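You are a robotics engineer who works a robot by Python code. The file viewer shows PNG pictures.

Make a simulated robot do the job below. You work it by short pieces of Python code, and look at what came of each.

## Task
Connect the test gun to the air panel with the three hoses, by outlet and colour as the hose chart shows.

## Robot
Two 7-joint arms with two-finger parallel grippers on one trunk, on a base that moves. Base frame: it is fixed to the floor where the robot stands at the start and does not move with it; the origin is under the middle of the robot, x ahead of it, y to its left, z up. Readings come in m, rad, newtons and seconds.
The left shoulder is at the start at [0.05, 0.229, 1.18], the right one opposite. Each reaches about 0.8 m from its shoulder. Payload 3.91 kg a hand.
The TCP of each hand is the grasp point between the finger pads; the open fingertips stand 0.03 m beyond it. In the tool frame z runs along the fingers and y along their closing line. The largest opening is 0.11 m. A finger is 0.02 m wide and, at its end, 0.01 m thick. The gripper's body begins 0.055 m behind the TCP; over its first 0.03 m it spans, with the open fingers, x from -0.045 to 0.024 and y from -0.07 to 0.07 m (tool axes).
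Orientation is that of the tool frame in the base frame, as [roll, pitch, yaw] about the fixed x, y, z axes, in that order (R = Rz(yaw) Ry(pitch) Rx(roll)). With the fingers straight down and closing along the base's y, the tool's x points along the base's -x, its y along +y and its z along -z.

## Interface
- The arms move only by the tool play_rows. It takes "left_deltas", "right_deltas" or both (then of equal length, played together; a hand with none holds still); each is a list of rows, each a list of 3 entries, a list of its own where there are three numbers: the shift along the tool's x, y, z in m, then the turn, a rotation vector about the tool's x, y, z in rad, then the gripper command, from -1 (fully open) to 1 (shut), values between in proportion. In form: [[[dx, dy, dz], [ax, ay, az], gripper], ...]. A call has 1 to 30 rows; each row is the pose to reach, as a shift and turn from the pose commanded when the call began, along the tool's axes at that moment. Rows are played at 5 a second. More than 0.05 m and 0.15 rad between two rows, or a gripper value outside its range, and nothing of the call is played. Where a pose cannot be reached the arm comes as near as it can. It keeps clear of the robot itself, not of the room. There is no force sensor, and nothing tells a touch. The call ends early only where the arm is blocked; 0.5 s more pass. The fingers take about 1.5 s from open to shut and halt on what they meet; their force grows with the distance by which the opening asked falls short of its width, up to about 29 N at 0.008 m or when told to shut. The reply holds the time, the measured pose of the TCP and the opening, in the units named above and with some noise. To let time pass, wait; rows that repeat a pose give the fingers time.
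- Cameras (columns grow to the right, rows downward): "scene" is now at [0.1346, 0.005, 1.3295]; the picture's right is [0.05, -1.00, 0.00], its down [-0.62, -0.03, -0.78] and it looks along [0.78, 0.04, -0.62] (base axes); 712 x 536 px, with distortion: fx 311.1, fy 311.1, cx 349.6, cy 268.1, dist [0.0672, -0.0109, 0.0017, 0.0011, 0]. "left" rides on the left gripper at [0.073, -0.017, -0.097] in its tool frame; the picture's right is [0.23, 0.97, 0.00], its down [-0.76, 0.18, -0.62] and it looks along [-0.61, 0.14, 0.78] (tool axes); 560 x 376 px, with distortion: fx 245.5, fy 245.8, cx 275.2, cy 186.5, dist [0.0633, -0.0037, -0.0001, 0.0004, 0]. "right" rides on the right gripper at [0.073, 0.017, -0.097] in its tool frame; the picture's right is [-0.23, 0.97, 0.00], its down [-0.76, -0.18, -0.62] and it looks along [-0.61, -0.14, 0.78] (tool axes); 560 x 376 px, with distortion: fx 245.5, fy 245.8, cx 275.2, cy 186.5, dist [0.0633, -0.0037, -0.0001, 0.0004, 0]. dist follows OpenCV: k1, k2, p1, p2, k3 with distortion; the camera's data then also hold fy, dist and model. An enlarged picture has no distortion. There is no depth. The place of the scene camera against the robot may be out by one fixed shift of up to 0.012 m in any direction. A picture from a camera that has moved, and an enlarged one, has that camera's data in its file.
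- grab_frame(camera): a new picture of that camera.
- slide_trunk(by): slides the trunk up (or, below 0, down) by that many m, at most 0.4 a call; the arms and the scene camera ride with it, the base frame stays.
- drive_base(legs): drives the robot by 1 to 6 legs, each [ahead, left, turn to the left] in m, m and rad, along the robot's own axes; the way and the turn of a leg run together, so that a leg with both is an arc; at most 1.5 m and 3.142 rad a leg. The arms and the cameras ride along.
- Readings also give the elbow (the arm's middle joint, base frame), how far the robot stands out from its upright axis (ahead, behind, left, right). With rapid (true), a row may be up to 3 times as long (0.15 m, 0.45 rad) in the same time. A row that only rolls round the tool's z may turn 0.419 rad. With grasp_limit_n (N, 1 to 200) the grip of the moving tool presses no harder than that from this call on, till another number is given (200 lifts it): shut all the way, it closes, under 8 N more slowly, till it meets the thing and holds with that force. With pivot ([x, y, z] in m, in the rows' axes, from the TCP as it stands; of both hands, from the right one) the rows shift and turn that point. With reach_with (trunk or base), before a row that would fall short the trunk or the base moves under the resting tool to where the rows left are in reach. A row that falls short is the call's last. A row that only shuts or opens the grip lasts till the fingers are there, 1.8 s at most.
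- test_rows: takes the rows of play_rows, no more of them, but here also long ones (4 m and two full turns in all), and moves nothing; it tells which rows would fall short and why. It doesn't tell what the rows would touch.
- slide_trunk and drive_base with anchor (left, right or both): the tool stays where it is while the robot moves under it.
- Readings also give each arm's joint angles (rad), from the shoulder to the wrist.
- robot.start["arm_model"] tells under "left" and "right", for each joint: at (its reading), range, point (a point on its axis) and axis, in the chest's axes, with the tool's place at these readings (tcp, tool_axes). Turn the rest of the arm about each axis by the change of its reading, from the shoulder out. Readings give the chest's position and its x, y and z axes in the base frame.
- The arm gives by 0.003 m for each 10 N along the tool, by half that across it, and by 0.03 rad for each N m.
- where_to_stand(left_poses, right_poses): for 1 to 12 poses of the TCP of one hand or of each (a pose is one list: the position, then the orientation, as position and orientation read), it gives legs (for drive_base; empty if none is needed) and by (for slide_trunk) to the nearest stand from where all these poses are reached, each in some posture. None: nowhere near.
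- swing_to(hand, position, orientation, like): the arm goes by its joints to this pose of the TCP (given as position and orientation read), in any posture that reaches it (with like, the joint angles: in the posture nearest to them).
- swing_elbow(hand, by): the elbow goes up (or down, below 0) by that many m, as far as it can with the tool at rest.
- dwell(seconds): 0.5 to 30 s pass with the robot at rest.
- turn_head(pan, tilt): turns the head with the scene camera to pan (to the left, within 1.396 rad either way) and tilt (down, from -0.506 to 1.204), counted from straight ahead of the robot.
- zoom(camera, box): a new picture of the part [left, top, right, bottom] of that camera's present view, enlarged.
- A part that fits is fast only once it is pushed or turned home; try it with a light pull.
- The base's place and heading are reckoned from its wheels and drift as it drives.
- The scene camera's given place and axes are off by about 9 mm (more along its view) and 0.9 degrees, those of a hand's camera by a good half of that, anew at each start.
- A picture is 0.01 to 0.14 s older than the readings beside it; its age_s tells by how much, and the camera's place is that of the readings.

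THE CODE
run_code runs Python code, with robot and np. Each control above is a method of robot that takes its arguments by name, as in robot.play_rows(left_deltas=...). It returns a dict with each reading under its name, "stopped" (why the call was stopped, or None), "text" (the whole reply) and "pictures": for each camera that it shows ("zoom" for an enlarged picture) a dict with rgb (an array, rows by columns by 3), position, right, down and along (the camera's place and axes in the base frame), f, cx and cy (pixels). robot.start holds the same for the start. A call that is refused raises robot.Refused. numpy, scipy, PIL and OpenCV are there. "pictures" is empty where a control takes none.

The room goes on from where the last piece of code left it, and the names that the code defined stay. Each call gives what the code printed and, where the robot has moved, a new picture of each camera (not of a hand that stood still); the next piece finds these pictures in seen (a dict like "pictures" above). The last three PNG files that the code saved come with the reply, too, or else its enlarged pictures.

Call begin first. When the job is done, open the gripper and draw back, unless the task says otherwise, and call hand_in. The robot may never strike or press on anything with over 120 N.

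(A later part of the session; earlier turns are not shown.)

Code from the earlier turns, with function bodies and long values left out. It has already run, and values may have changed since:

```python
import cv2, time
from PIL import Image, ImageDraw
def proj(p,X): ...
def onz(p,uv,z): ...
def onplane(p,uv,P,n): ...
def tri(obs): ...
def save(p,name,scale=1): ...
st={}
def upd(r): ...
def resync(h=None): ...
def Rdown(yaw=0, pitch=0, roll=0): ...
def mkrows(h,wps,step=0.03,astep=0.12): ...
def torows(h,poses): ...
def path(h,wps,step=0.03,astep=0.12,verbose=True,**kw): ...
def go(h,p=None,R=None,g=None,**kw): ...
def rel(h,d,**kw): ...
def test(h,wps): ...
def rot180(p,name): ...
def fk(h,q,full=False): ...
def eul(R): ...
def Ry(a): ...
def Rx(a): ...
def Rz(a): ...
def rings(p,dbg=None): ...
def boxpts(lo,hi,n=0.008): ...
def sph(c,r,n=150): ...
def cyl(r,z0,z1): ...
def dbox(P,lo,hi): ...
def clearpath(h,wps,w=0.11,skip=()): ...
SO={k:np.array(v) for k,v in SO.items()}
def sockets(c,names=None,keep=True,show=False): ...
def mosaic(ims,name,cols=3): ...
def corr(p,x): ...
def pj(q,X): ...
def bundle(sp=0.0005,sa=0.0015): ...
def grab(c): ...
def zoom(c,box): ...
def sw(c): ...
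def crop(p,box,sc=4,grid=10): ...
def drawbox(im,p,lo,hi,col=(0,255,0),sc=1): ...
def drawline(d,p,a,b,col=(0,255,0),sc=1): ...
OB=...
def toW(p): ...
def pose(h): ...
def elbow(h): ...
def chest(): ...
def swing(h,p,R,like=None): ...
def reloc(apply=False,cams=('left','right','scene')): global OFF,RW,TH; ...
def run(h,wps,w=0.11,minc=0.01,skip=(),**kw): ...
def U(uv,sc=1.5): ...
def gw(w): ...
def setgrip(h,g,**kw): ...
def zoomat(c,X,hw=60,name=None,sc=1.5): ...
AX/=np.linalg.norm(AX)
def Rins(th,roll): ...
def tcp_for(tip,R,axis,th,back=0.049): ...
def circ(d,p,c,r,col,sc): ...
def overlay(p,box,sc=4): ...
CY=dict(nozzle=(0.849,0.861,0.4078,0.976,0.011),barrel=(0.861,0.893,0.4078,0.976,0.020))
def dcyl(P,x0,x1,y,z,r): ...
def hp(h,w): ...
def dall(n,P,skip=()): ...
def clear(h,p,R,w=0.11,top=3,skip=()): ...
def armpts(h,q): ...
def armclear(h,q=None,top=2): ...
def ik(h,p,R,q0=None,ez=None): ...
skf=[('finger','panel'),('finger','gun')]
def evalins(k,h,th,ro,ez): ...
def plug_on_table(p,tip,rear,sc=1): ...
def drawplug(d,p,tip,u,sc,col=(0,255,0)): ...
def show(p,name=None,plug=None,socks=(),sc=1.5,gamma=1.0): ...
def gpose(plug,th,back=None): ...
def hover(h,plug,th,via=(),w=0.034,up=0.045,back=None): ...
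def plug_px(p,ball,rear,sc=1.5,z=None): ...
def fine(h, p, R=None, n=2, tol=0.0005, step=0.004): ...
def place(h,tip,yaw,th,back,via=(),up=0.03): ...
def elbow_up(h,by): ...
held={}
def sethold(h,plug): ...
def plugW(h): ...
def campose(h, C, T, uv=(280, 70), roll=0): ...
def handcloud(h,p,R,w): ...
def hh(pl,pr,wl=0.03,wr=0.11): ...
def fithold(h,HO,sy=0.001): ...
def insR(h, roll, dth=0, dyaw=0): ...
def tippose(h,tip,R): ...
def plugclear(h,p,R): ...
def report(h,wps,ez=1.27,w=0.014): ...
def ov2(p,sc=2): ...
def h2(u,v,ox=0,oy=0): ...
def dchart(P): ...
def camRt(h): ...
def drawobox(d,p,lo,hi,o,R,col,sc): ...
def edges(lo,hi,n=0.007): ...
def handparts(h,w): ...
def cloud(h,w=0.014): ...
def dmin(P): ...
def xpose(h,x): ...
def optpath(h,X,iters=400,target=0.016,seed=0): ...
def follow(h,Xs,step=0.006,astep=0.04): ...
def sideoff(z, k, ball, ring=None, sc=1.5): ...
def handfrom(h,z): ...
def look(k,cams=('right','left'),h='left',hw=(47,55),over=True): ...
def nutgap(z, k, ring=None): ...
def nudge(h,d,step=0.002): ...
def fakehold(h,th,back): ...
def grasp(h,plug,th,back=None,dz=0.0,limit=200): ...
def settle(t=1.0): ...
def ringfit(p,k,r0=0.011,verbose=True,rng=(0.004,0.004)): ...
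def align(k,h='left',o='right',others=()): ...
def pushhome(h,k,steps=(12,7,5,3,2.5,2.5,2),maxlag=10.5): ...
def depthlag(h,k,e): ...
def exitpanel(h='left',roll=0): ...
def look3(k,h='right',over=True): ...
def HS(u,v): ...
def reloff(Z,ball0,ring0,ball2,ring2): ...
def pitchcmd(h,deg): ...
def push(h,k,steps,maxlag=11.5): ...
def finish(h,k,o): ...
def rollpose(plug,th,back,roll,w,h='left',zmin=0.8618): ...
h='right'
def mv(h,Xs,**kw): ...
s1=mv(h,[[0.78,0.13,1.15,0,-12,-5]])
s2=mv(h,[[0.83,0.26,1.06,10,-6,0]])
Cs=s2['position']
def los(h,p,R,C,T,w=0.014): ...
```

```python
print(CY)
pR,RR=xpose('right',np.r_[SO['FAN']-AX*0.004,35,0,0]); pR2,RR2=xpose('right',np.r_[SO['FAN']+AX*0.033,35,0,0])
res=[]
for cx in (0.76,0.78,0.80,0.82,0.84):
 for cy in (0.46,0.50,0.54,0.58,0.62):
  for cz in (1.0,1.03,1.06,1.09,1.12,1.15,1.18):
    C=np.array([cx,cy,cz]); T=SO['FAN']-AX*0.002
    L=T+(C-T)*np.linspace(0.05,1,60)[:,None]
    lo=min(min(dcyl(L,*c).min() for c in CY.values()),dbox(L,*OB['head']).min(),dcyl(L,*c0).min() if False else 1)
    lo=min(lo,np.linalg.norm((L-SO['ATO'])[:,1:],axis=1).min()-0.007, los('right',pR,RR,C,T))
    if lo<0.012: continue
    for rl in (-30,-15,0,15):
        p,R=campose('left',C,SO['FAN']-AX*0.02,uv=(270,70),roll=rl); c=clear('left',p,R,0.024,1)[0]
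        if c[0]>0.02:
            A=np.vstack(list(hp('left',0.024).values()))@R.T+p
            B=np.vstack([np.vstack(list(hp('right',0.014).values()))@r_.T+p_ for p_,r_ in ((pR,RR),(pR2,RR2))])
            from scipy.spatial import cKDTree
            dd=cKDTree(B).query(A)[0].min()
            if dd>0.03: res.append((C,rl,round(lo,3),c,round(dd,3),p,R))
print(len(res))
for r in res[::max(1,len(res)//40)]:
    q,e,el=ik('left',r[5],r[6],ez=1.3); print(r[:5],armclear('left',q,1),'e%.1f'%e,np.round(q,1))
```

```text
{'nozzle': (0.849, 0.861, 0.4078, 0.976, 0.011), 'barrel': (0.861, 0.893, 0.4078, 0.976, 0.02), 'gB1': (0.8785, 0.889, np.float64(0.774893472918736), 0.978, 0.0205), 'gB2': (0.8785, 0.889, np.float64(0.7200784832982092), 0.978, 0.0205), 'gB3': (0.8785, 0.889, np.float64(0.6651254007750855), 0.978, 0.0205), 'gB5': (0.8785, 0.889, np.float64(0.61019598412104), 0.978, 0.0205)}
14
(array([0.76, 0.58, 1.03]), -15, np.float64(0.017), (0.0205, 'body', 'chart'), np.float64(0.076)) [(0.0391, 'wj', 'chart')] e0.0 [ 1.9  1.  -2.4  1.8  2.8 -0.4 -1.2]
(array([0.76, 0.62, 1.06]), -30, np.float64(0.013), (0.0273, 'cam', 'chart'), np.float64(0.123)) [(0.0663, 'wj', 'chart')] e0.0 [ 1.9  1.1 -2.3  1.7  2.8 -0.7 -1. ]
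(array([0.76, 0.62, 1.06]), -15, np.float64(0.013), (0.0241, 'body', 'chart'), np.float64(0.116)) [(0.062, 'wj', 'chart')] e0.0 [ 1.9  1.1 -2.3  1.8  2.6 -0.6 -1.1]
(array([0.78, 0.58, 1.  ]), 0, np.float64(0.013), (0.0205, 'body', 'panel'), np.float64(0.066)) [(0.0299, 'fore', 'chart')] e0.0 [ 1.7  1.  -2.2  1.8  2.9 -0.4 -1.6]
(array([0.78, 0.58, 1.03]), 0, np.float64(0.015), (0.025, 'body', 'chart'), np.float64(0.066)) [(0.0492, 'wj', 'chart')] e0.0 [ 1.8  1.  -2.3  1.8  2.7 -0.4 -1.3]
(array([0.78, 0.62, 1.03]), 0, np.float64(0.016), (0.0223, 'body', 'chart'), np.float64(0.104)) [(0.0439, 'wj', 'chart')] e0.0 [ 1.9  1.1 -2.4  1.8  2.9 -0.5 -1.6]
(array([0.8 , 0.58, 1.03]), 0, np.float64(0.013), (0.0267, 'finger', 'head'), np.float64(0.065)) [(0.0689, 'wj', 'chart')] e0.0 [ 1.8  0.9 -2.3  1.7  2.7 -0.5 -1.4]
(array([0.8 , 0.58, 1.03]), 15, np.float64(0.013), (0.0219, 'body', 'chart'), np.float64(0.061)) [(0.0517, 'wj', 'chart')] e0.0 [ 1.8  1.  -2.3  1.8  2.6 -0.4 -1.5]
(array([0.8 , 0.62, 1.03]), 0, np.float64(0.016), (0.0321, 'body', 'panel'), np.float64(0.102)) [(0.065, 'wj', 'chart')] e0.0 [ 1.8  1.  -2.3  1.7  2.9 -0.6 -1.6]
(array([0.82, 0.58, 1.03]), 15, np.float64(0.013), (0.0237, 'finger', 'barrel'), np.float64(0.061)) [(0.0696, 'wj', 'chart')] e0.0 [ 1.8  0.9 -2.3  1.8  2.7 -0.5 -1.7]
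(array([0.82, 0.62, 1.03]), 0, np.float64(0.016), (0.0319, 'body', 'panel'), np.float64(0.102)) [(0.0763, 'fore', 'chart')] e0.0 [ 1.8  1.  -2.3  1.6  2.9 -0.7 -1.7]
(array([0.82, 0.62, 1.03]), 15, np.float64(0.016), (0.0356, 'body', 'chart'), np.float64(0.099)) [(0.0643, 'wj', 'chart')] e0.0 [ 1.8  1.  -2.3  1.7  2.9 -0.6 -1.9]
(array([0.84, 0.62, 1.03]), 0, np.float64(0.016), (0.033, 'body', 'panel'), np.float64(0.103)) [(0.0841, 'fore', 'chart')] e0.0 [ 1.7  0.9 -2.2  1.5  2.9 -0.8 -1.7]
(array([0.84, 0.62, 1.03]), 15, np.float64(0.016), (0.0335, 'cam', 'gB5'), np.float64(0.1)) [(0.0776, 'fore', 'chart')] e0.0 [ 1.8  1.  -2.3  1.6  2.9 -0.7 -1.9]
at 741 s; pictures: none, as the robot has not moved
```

```python
rng=np.random.default_rng(1); ct=np.array([0.073,-0.017,-0.097]); sg=-1
Rt=np.array([[-sg*0.2273,0.9738,0],[-0.7613,-sg*0.178,-0.6235],[-0.6072,-sg*0.1413,0.7818]]).T
B=cKDTree(np.vstack([np.vstack(list(hp('right',0.014).values()))@r_.T+p_ for p_,r_ in ((pR,RR),(pR2,RR2))]))
T=SO['FAN']-AX*0.002; res=[]; t0=time.time()
while time.time()-t0<20:
    C=rng.uniform([0.76,0.50,1.0],[0.86,0.70,1.12]); L=T+(C-T)*np.linspace(0.05,1,60)[:,None]
    lo=min(min(dcyl(L,*c).min() for c in CY.values()),dbox(L,*OB['head']).min(),np.linalg.norm((L-SO['ATO'])[:,1:],axis=1).min()-0.007)
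    if lo<0.013: continue
    for k in range(10):
        a=rng.uniform([-100,-10,-50],[0,60,20]); R=Rdown(*a); p=C-R@ct
        d=Rt.T@R.T@(T-C)
        if d[2]<=0: continue
        u,v=275+245.5*d[0]/d[2],186.5+245.5*d[1]/d[2]
        if not(50<u<510 and 35<v<150) or (160<u<390 and v>95): continue
        c=clear('left',p,R,0.024,1)[0]
        if c[0]<0.03: continue
        dd=B.query(np.vstack(list(hp('left',0.024).values()))@R.T+p)[0].min()
        if dd>0.04: res.append((C,np.round(a),round(lo,3),c,round(dd,3),(int(u),int(v)),p,R))
print(len(res)); res.sort(key=lambda r:-r[3][0]-r[2]*2)
for r in res[:25]:
    q,e,el=ik('left',r[6],r[7],ez=1.3); print(r[:6],np.round(r[6],3),armclear('left',q,1),'e%.1f'%e,np.round(q[4:],1))
```

```text
143
(array([0.8236, 0.6886, 1.0837]), array([-61.,  59., -44.]), np.float64(0.013), (0.0674, 'body', 'panel'), np.float64(0.185), (410, 52)) [0.827 0.568 1.104] [(0.091, 'fore', 'chart')] e0.0 [ 2.9 -1.6 -1.5]
(array([0.842 , 0.6926, 1.0731]), array([-97.,  56., -18.]), np.float64(0.016), (0.056, 'cam', 'panel'), np.float64(0.178), (413, 84)) [0.814 0.573 1.079] [(0.1171, 'fore', 'chart')] e0.0 [ 2.9 -1.6 -1.9]
(array([0.842 , 0.6926, 1.0731]), array([-59.,  58., -36.]), np.float64(0.016), (0.0557, 'finger', 'panel'), np.float64(0.19), (343, 38)) [0.863 0.573 1.089] [(0.0885, 'fore', 'chart')] e0.0 [ 2.9 -1.4 -1.5]
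(array([0.8449, 0.6969, 1.0694]), array([-68.,  59., -38.]), np.float64(0.016), (0.0542, 'cam', 'panel'), np.float64(0.186), (388, 62)) [0.843 0.576 1.087] [(0.0897, 'fore', 'chart')] e0.0 [ 2.9 -1.6 -1.6]
(array([0.8229, 0.6999, 1.0721]), array([-68.,  59., -23.]), np.float64(0.016), (0.0541, 'finger', 'panel'), np.float64(0.194), (327, 45)) [0.847 0.58  1.085] [(0.0927, 'fore', 'chart')] e0.0 [ 2.9 -1.3 -1.6]
(array([0.8149, 0.6906, 1.0856]), array([-66.,  53., -37.]), np.float64(0.013), (0.0593, 'body', 'chart'), np.float64(0.18), (387, 84)) [0.82  0.568 1.092] [(0.106, 'fore', 'chart')] e0.0 [ 2.9 -1.5 -1.5]
(array([0.8049, 0.6985, 1.0886]), array([-59.,  54., -44.]), np.float64(0.013), (0.059, 'body', 'chart'), np.float64(0.191), (402, 79)) [0.812 0.577 1.101] [(0.0974, 'fore', 'chart')] e0.0 [ 2.9 -1.5 -1.5]
(array([0.8089, 0.6905, 1.0715]), array([-67.,  56., -27.]), np.float64(0.016), (0.0491, 'body', 'chart'), np.float64(0.181), (346, 68)) [0.829 0.57  1.079] [(0.0947, 'fore', 'chart')] e0.0 [ 2.9 -1.3 -1.6]
(array([0.8222, 0.6934, 1.0864]), array([-85.,  57., -11.]), np.float64(0.013), (0.055, 'body', 'chart'), np.float64(0.187), (344, 51)) [0.831 0.571 1.094] [(0.113, 'fore', 'chart')] e0.0 [ 2.9 -1.3 -1.7]
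(array([0.824 , 0.6857, 1.0718]), array([-64.,  54., -36.]), np.float64(0.015), (0.0504, 'body', 'panel'), np.float64(0.174), (363, 77)) [0.836 0.564 1.079] [(0.0959, 'fore', 'chart')] e0.0 [ 2.9 -1.4 -1.5]
(array([0.836 , 0.6852, 1.0804]), array([-90.,  48., -31.]), np.float64(0.014), (0.0515, 'body', 'panel'), np.float64(0.171), (430, 137)) [0.801 0.568 1.073] [(0.1214, 'fore', 'chart')] e0.0 [ 2.8 -1.6 -1.7]
(array([0.8362, 0.6982, 1.0804]), array([-72.,  56.,  -7.]), np.float64(0.015), (0.0479, 'finger', 'panel'), np.float64(0.195), (257, 36)) [0.878 0.583 1.085] [(0.1084, 'fore', 'chart')] e0.0 [ 2.9 -1.  -1.6]
(array([0.8002, 0.6957, 1.0875]), array([-47.,  47., -40.]), np.float64(0.013), (0.0515, 'body', 'panel'), np.float64(0.191), (321, 80)) [0.841 0.58  1.082] [(0.1025, 'fore', 'chart')] e0.0 [ 2.9 -1.3 -1.3]
(array([0.7986, 0.6623, 1.0632]), array([-56.,  56., -29.]), np.float64(0.015), (0.0474, 'body', 'chart'), np.float64(0.155), (328, 52)) [0.837 0.546 1.072] [(0.0817, 'fore', 'chart')] e0.0 [ 2.9 -1.1 -1.4]
(array([0.8155, 0.685 , 1.0672]), array([-86.,  53.,  -9.]), np.float64(0.016), (0.0453, 'body', 'chart'), np.float64(0.17), (334, 80)) [0.826 0.563 1.067] [(0.1008, 'fore', 'chart')] e0.0 [ 2.8 -1.2 -1.7]
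(array([0.8229, 0.6999, 1.0721]), array([-76.,  52., -45.]), np.float64(0.016), (0.0452, 'body', 'panel'), np.float64(0.185), (448, 132)) [0.795 0.581 1.08 ] [(0.1045, 'wj', 'panel')] e0.0 [ 2.9 -1.7 -1.7]
(array([0.8303, 0.6445, 1.0378]), array([-99.,  55.,  14.]), np.float64(0.015), (0.0464, 'cam', 'gB3'), np.float64(0.126), (282, 56)) [0.852 0.524 1.046] [(0.0757, 'fore', 'chart')] e0.0 [ 2.9 -0.8 -1.9]
(array([0.8229, 0.6999, 1.0721]), array([-60.,  53., -49.]), np.float64(0.016), (0.0443, 'body', 'panel'), np.float64(0.185), (406, 99)) [0.821 0.578 1.085] [(0.0882, 'fore', 'chart')] e0.0 [ 2.9 -1.7 -1.5]
(array([0.8485, 0.6617, 1.0668]), array([-73.,  60., -39.]), np.float64(0.014), (0.0482, 'cam', 'panel'), np.float64(0.153), (421, 55)) [0.836 0.541 1.087] [(0.0898, 'fore', 'chart')] e0.0 [ 2.9 -1.6 -1.6]
(array([0.855 , 0.6891, 1.0759]), array([-95.,  53., -37.]), np.float64(0.014), (0.0477, 'finger', 'chart'), np.float64(0.184), (490, 130)) [0.801 0.579 1.082] [(0.1152, 'wj', 'panel')] e0.0 [ 2.9 -1.8 -1.9]
(array([0.8251, 0.6851, 1.0705]), array([-89.,  51., -25.]), np.float64(0.015), (0.0455, 'body', 'chart'), np.float64(0.166), (412, 117)) [0.801 0.565 1.068] [(0.1119, 'fore', 'chart')] e0.0 [ 2.8 -1.5 -1.7]
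(array([0.8108, 0.6989, 1.0873]), array([-70.,  50.,   6.]), np.float64(0.014), (0.0461, 'finger', 'panel'), np.float64(0.204), (200, 51)) [0.876 0.595 1.083] [(0.1012, 'wj', 'chart')] e0.0 [ 2.6 -0.7 -1.4]
(array([0.8077, 0.6604, 1.0685]), array([-61.,  60., -50.]), np.float64(0.013), (0.0478, 'body', 'chart'), np.float64(0.155), (462, 65)) [0.803 0.541 1.094] [(0.0752, 'fore', 'chart')] e0.0 [ 2.9 -1.6 -1.5]
(array([0.8046, 0.6371, 1.05  ]), array([-73.,  57.,  -0.]), np.float64(0.015), (0.0436, 'body', 'chart'), np.float64(0.13), (262, 35)) [0.856 0.526 1.059] [(0.0714, 'wj', 'chart')] e0.0 [ 2.9 -0.7 -1.6]
(array([0.8527, 0.656 , 1.0628]), array([-83.,  58., -10.]), np.float64(0.014), (0.0454, 'cam', 'panel'), np.float64(0.149), (312, 36)) [0.868 0.535 1.073] [(0.0987, 'fore', 'chart')] e0.0 [ 2.9 -1.2 -1.7]
at 741 s; pictures: none, as the robot has not moved
```

```python
RL=Rdown(-68,45,0); pL=np.array([0.805,0.69,1.08])-RL@ct; print(pL,clear('left',pL,RL,0.024))
run('left',[(np.array([0.85,0.62,1.13]),Rdown(-35,22,0)),(pL,RL)],w=0.024,step=0.015,astep=0.08); settle(0.6); print(armclear('left'),st['left_joint angles'])
s1=mv('right',[[0.85,0.32,0.97,25,-2,0],np.r_[SO['FAN']-AX*0.02,33,0,0]])
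zl=zoomat('left',SO['FAN']-AX*0.015,47); zr=zoomat('right',SO['FAN']-AX*0.015,55)
mosaic([show(zl,None,plugW('right'),['FAN'],gamma=0.7),show(zr,None,plugW('right'),['FAN'],gamma=0.7)],'a.png',2)
```

```text
[0.8658 0.5849 1.063 ] [(0.0237, 'finger', 'panel'), (0.0438, 'finger', 'gB5'), (0.0581, 'body', 'chart')]
clear ((0.0237, 'finger', 'panel'), 23) every row is in reach
left at [0.8659 0.5867 1.061 ] err [ 0.0001  0.0018 -0.002 ] aerr 0.004 w 0.0234 t 744.9
[(0.0892, 'fore', 'chart'), (0.1064, 'wj', 'chart')] [1.552, 1.216, -1.758, 1.625, 2.25, -0.874, -1.087]
clear ((0.0577, 'finger', 'nozzle'), 16) every row is in reach
right at [0.802  0.3387 0.9314] err [-0.0001 -0.0009  0.0002] aerr 0.001 w 0.0126 t 749.2
[(0.1525, 'wj', 'chart')] [1.386, 0.391, -1.932, 1.785, 0.843, -0.649, 1.861]
at 750 s; pictures: scene, right, left, a.png
```

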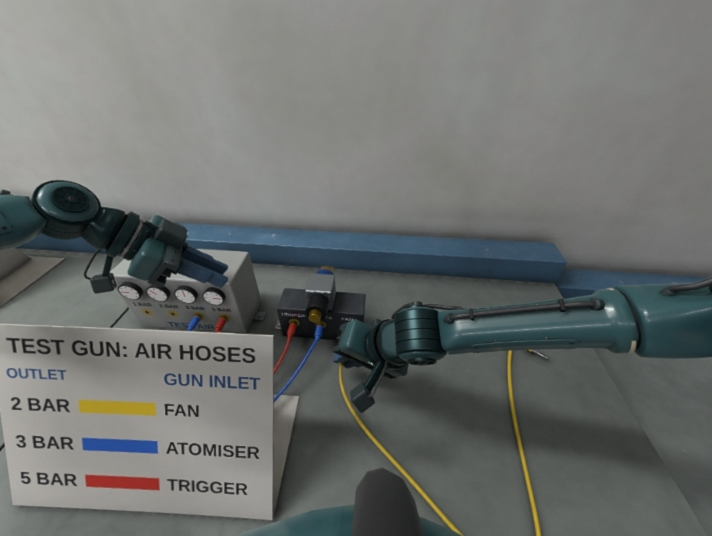

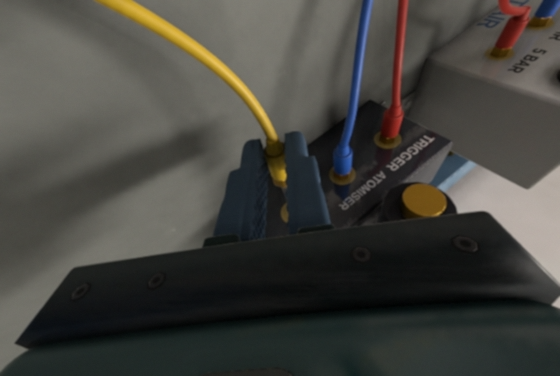

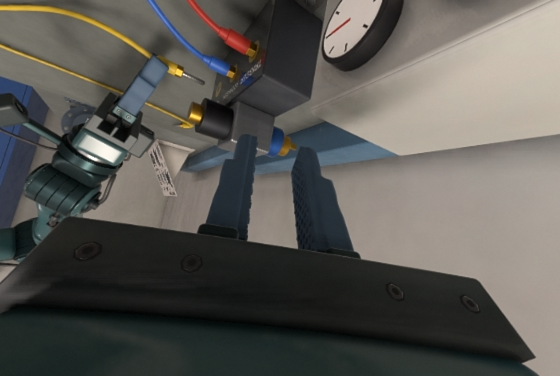

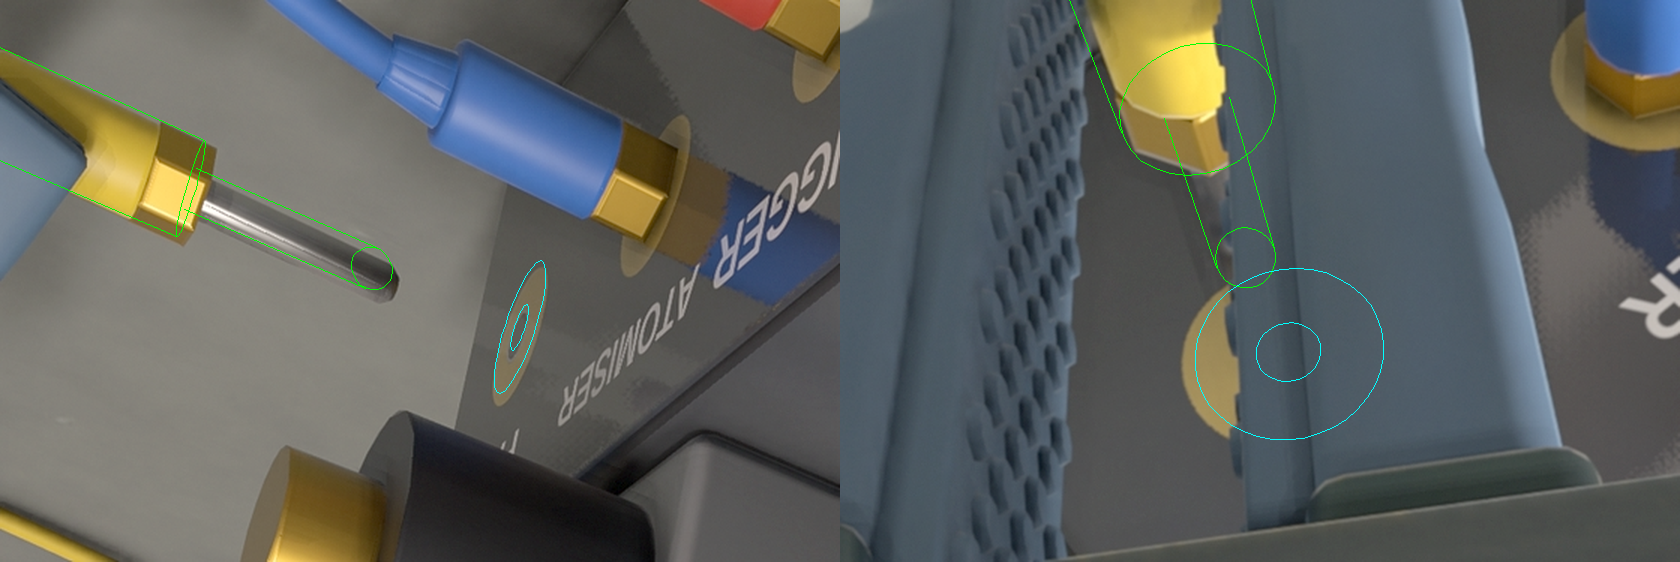

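```python
nudge('right',AX*15+np.array([0,-0.5,0]),step=0.003)
Z,Sr=align('FAN',h='right',o='left')
mosaic([show(Z[0],gamma=0.7),show(Z[1],gamma=0.7)],'b.png',2)
```

```text
tip [0.8808 0.3519 0.9087] dir [ 1.     -0.0093  0.0009] cmd err [-0.8 -0.2 -1.4] w 0.0126
tip by picture pose [0.8828 0.3519 0.9083]
FAN apparent offset y,z mm [-2.24 -0.53] inliers 58 rms 0.06
own camera: tip - socket mm [-3.77  1.4  -1.27]
FAN apparent offset y,z mm [1.7  2.28] inliers 116 rms 0.15
side ring px [520.297  337.2168]
at 752 s; pictures: scene, right, a.png, b.png
```

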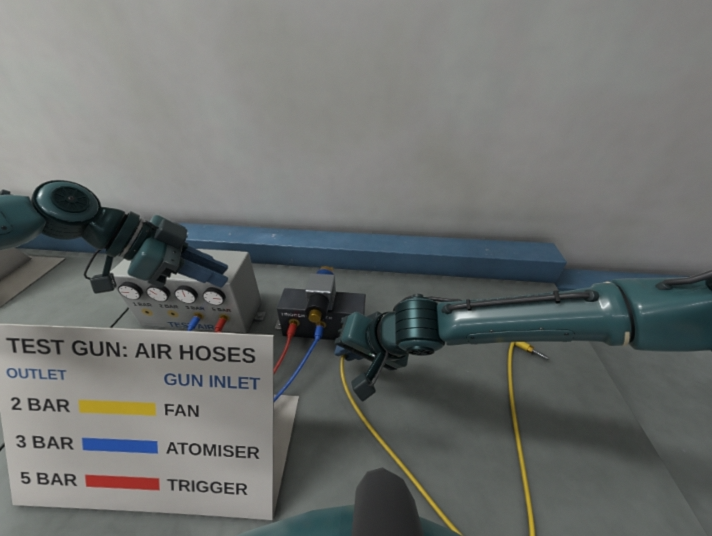

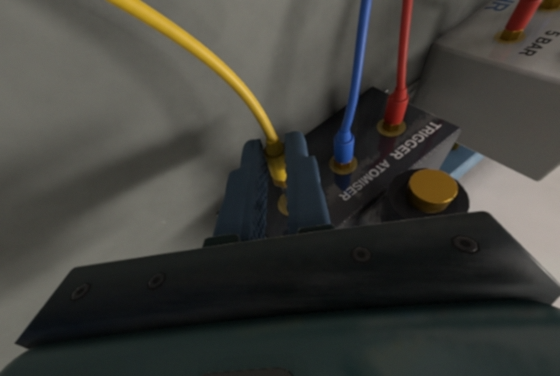

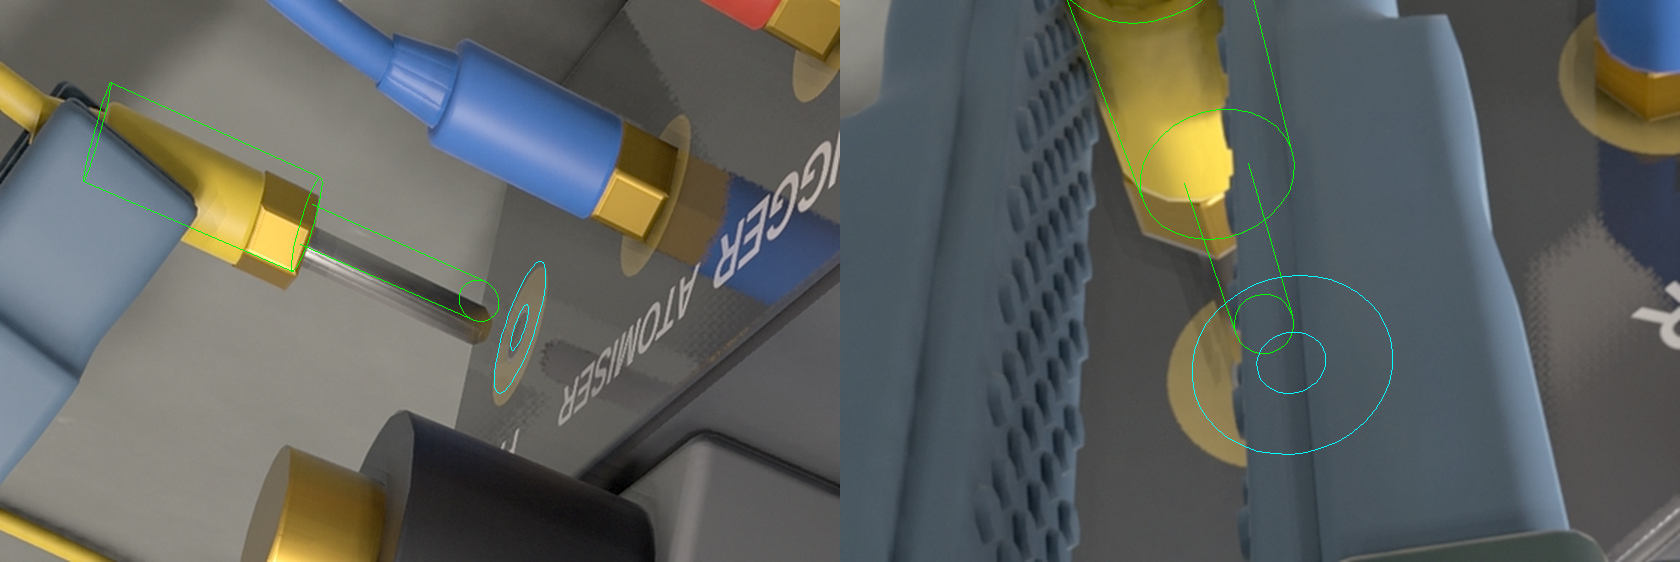

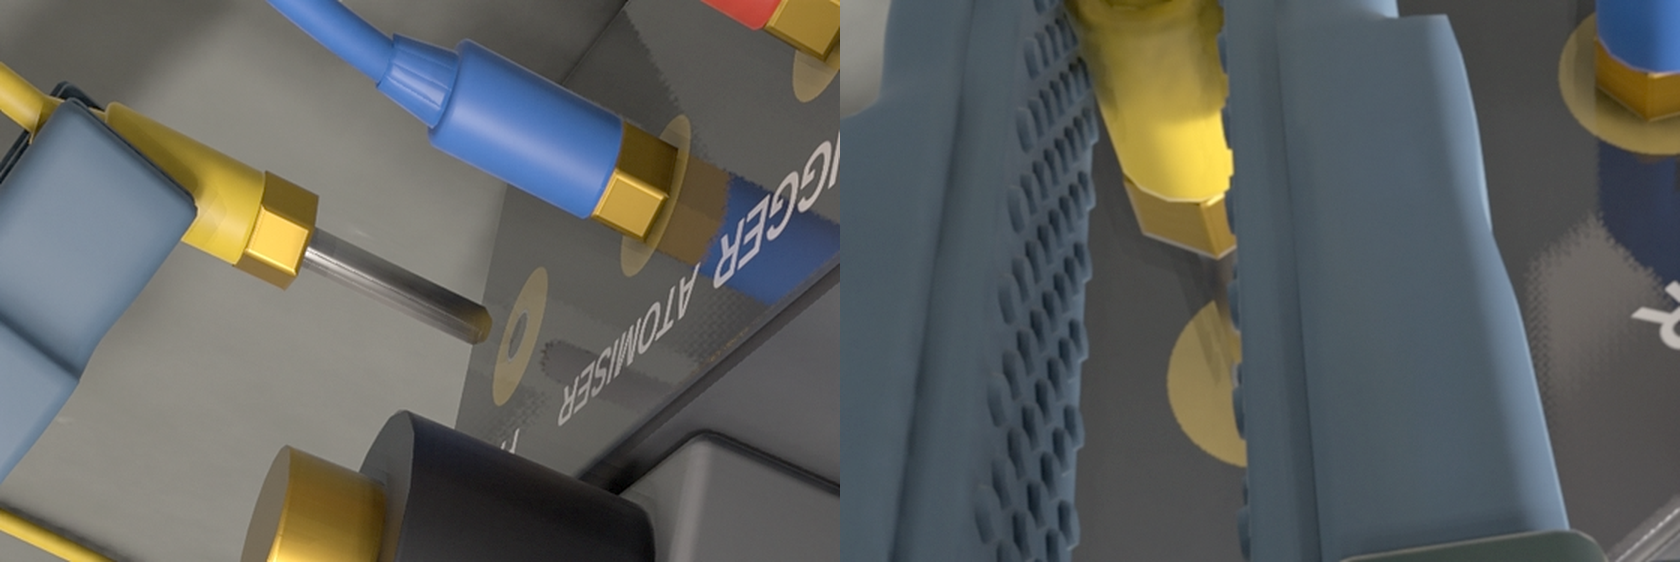

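```python
t,u=held['right']; held['right']=(t+0.0022*np.array([-0.309,0,-0.951])-0.0003*u,u)
nudge('right',AX*1.5+np.array([0,0.1,-0.8]))
Z,Sr=align('FAN',h='right',o='left')
def enh(z,box,k=6):
    a=np.array(z['rgb'],float)[box[1]:box[3],box[0]:box[2]]; lo=np.percentile(a,0.5); a=(a-lo)/(np.percentile(a,97)-lo)
    return np.array(Image.fromarray((np.clip(a,0,1)**0.8*255).astype(np.uint8)).resize((a.shape[1]*k,a.shape[0]*k),Image.BICUBIC))
mosaic([enh(Z[0],(240,150,400,290)),enh(Z[1],(170,140,330,320),5)],'b.png',2)
```

```text
tip [0.8813 0.3512 0.9115] dir [ 1.     -0.0093  0.0009] cmd err [-1.5  0.2  0.3] w 0.0126
tip by picture pose [0.8844 0.3525 0.9114]
FAN apparent offset y,z mm [-1.52  1.18] inliers 62 rms 0.05
own camera: tip - socket mm [-2.18  1.21  0.14]
FAN apparent offset y,z mm [1.7  2.29] inliers 116 rms 0.16
side ring px [520.3796 337.3586]
at 753 s; pictures: scene, a.png, b.png
```

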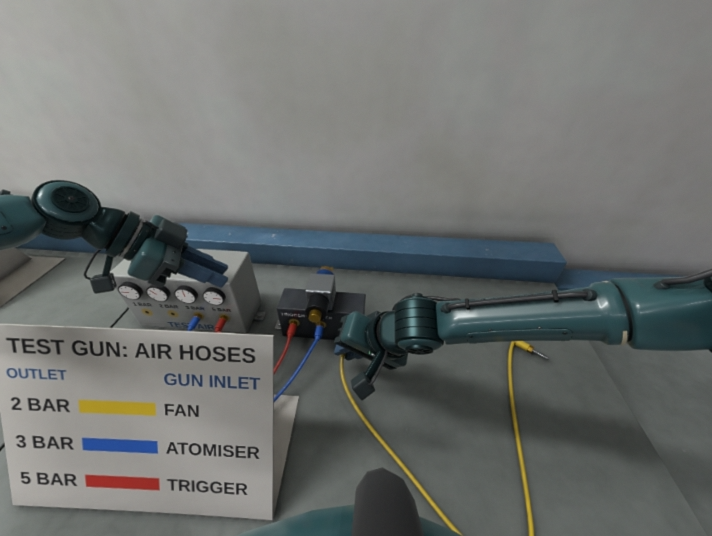

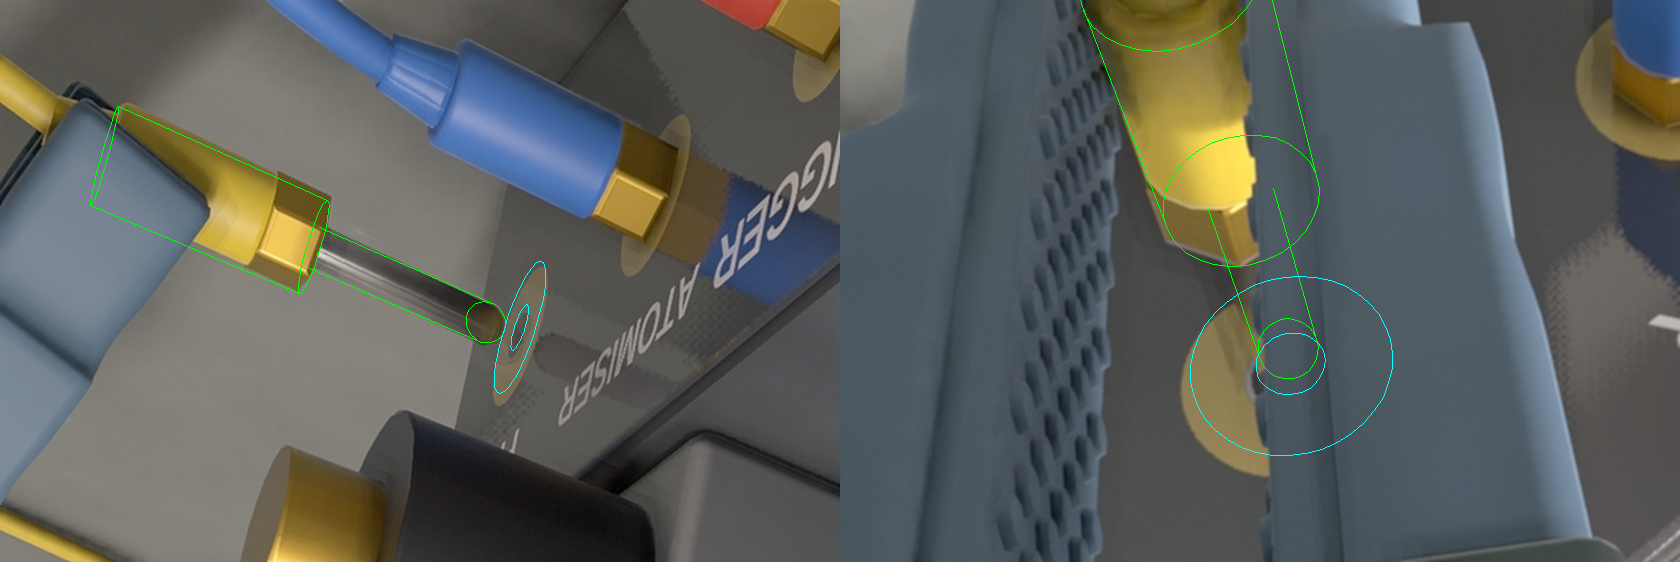

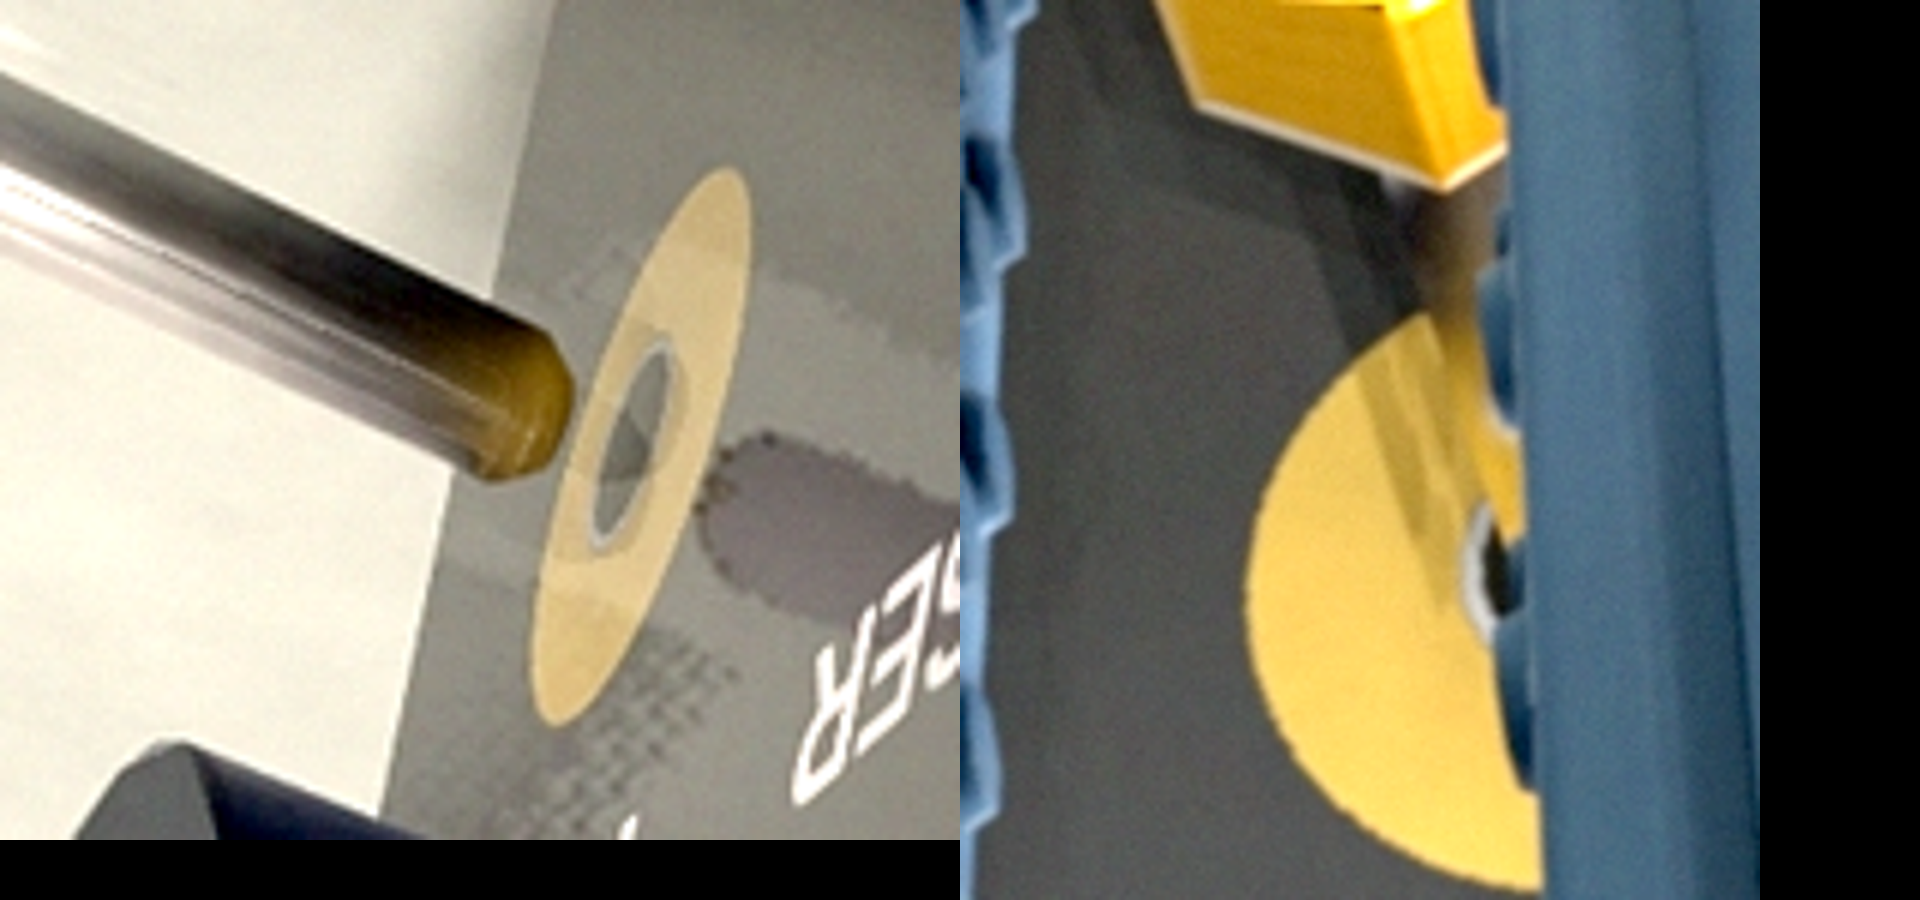

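```python
nudge('right',AX*0.5+np.array([0,-0.6,-0.8]))
Z,Sr=align('FAN',h='right',o='left')
mosaic([enh(Z[0],(240,150,400,290)),enh(Z[1],(170,140,330,320),5)],'b.png',2)
d,l=push('right','FAN',[4,4,4],maxlag=3.5)
Z=look('FAN',cams=('left','right'),h='right',over=False)
```

```text
tip [0.884  0.3506 0.9104] dir [ 1.     -0.0093  0.0009] cmd err [0.7 0.3 0. ] w 0.0126
tip by picture pose [0.8842 0.351  0.9095]
FAN apparent offset y,z mm [-1.78 -0.35] inliers 57 rms 0.05
own camera: tip - socket mm [-2.39  0.06 -0.2 ]
FAN apparent offset y,z mm [1.72 2.28] inliers 116 rms 0.17
side ring px [520.4459 337.2393]
tip [0.8872 0.3516 0.911 ] dir [ 1.     -0.0093  0.0009] cmd err [-0.1  1.3  0.6] w 0.0126
   depth 0.6 lag 0.1
tip [0.8911 0.3507 0.9108] dir [ 1.     -0.0052  0.0035] cmd err [-0.2  0.1  0.2] w 0.0126
   depth 4.5 lag 0.2
tip [0.8949 0.3516 0.9103] dir [ 1.     -0.004   0.0011] cmd err [-0.3  1.  -0.1] w 0.0126
   depth 8.4 lag 0.3
tip by picture pose [0.8954 0.3523 0.9098]
at 758 s; pictures: scene, right, b.png, a.png
```

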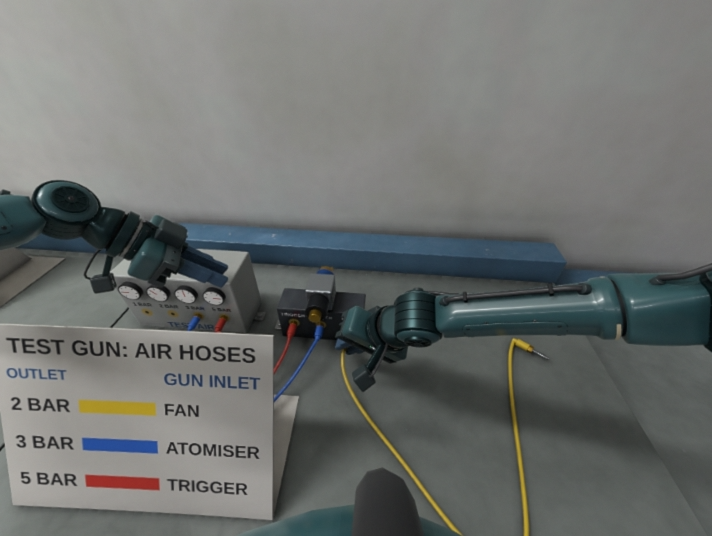

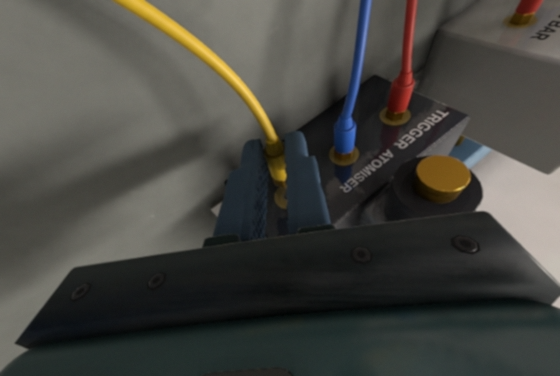

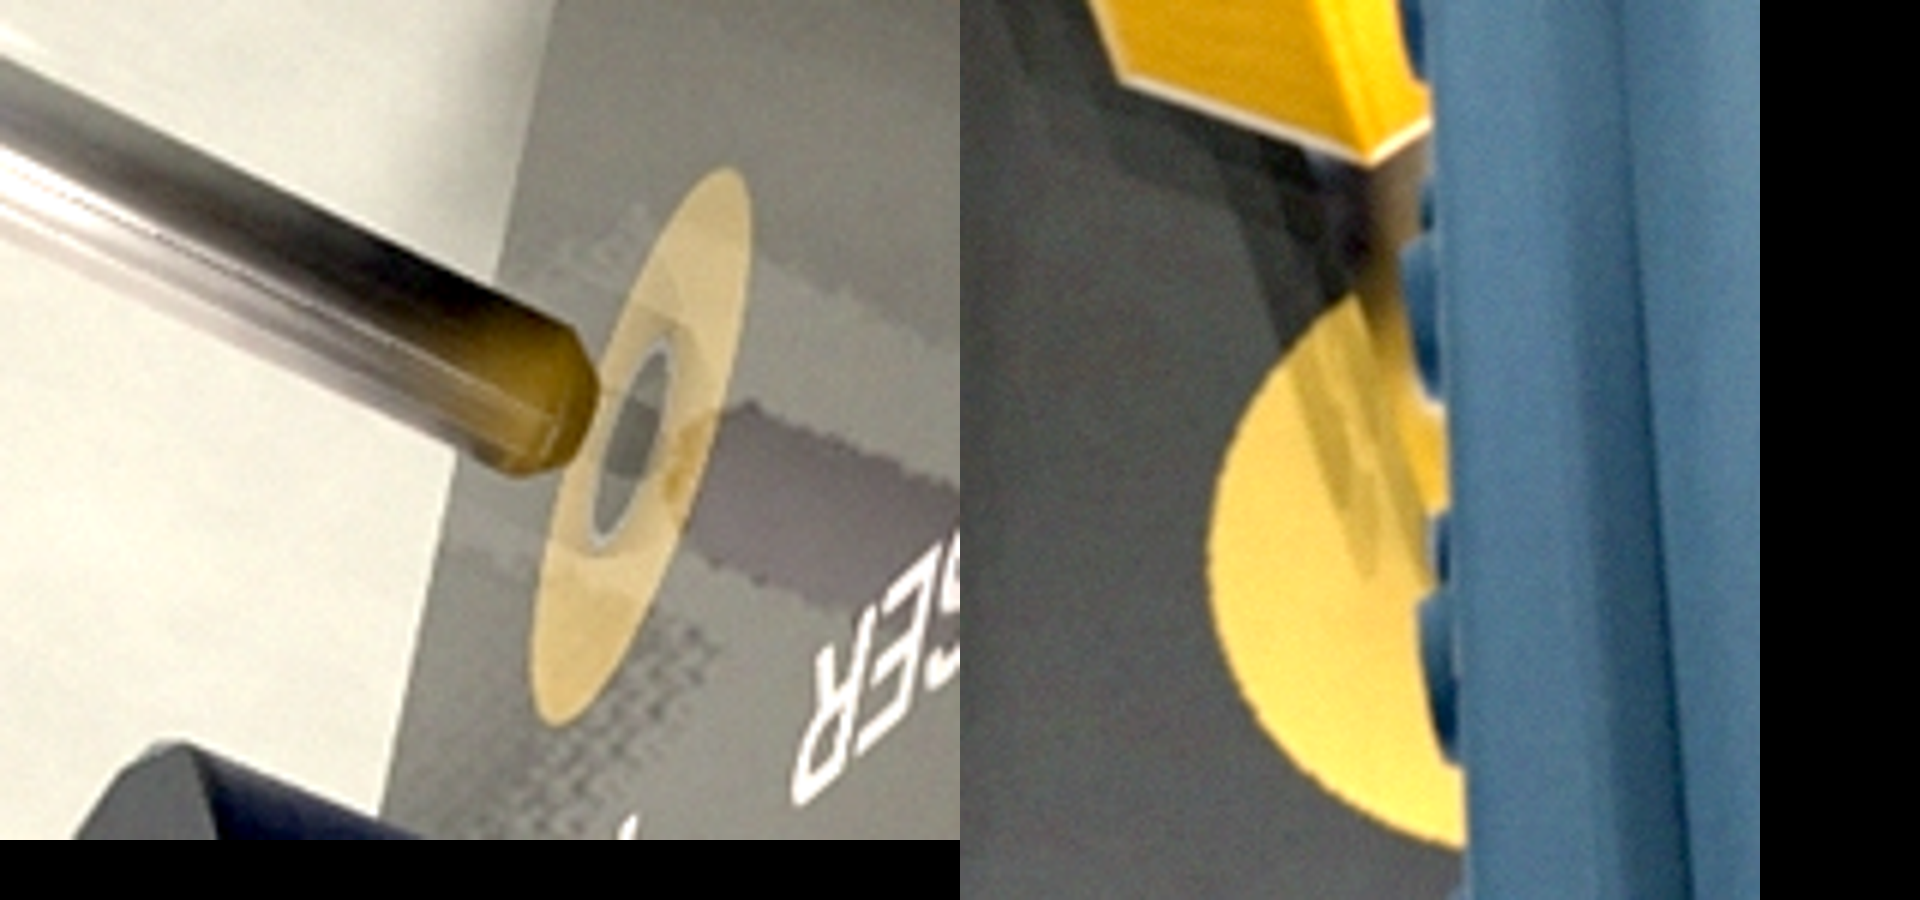

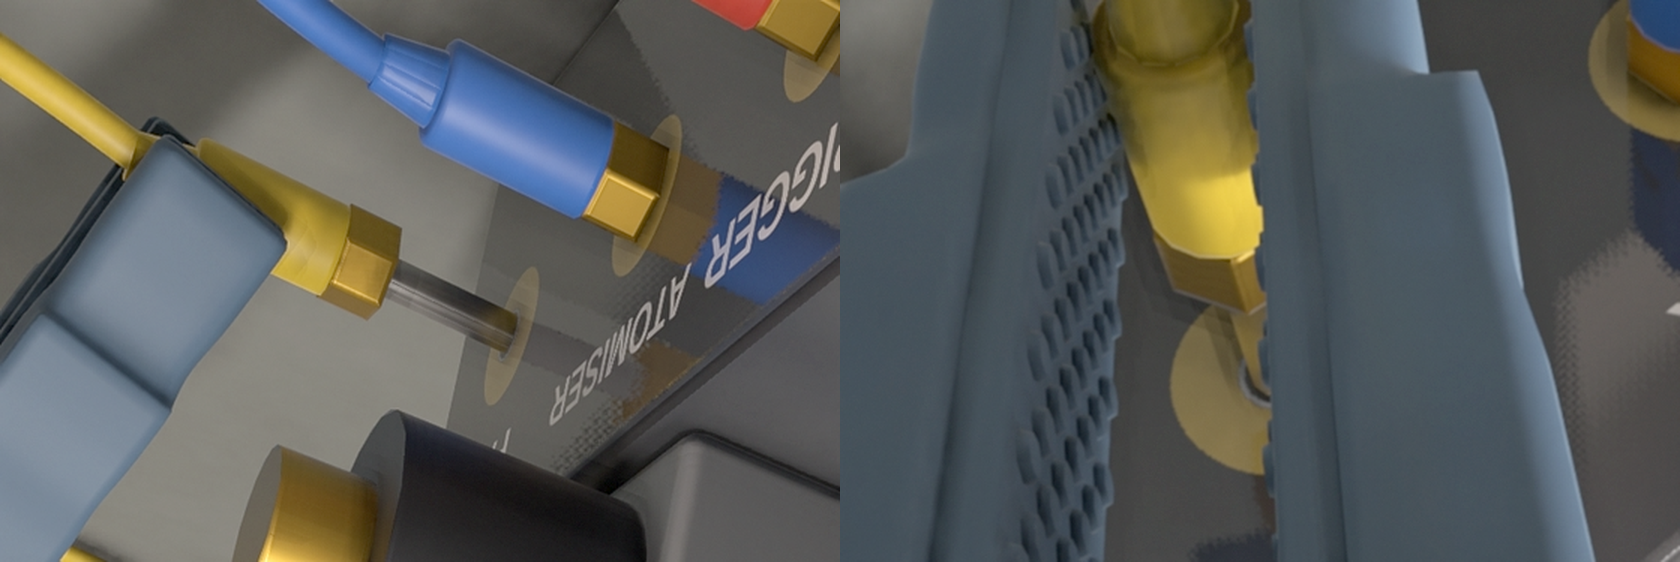

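```python
d,l=push('right','FAN',[10],maxlag=8)
upd(robot.turn_head(pan=-0.2,tilt=0.95)); sa=grab('scene')
za=zoomat('left',SO['FAN']-AX*0.015,47)
setgrip('right',gw(0.019)); settle(1.5); sb=grab('scene'); zb=zoomat('left',SO['FAN']-AX*0.015,47)
mosaic([show(sa,sc=1.2),show(sb,sc=1.2),show(za,gamma=0.7),show(zb,gamma=0.7)],'a.png',2)
```

```text
tip [0.9027 0.3512 0.9109] dir [ 1.     -0.0008 -0.0047] cmd err [-2.4  0.4  0.9] w 0.0126
   depth 16.1 lag 2.4
right width 0.0195
at 764 s; pictures: scene, right, a.png
```

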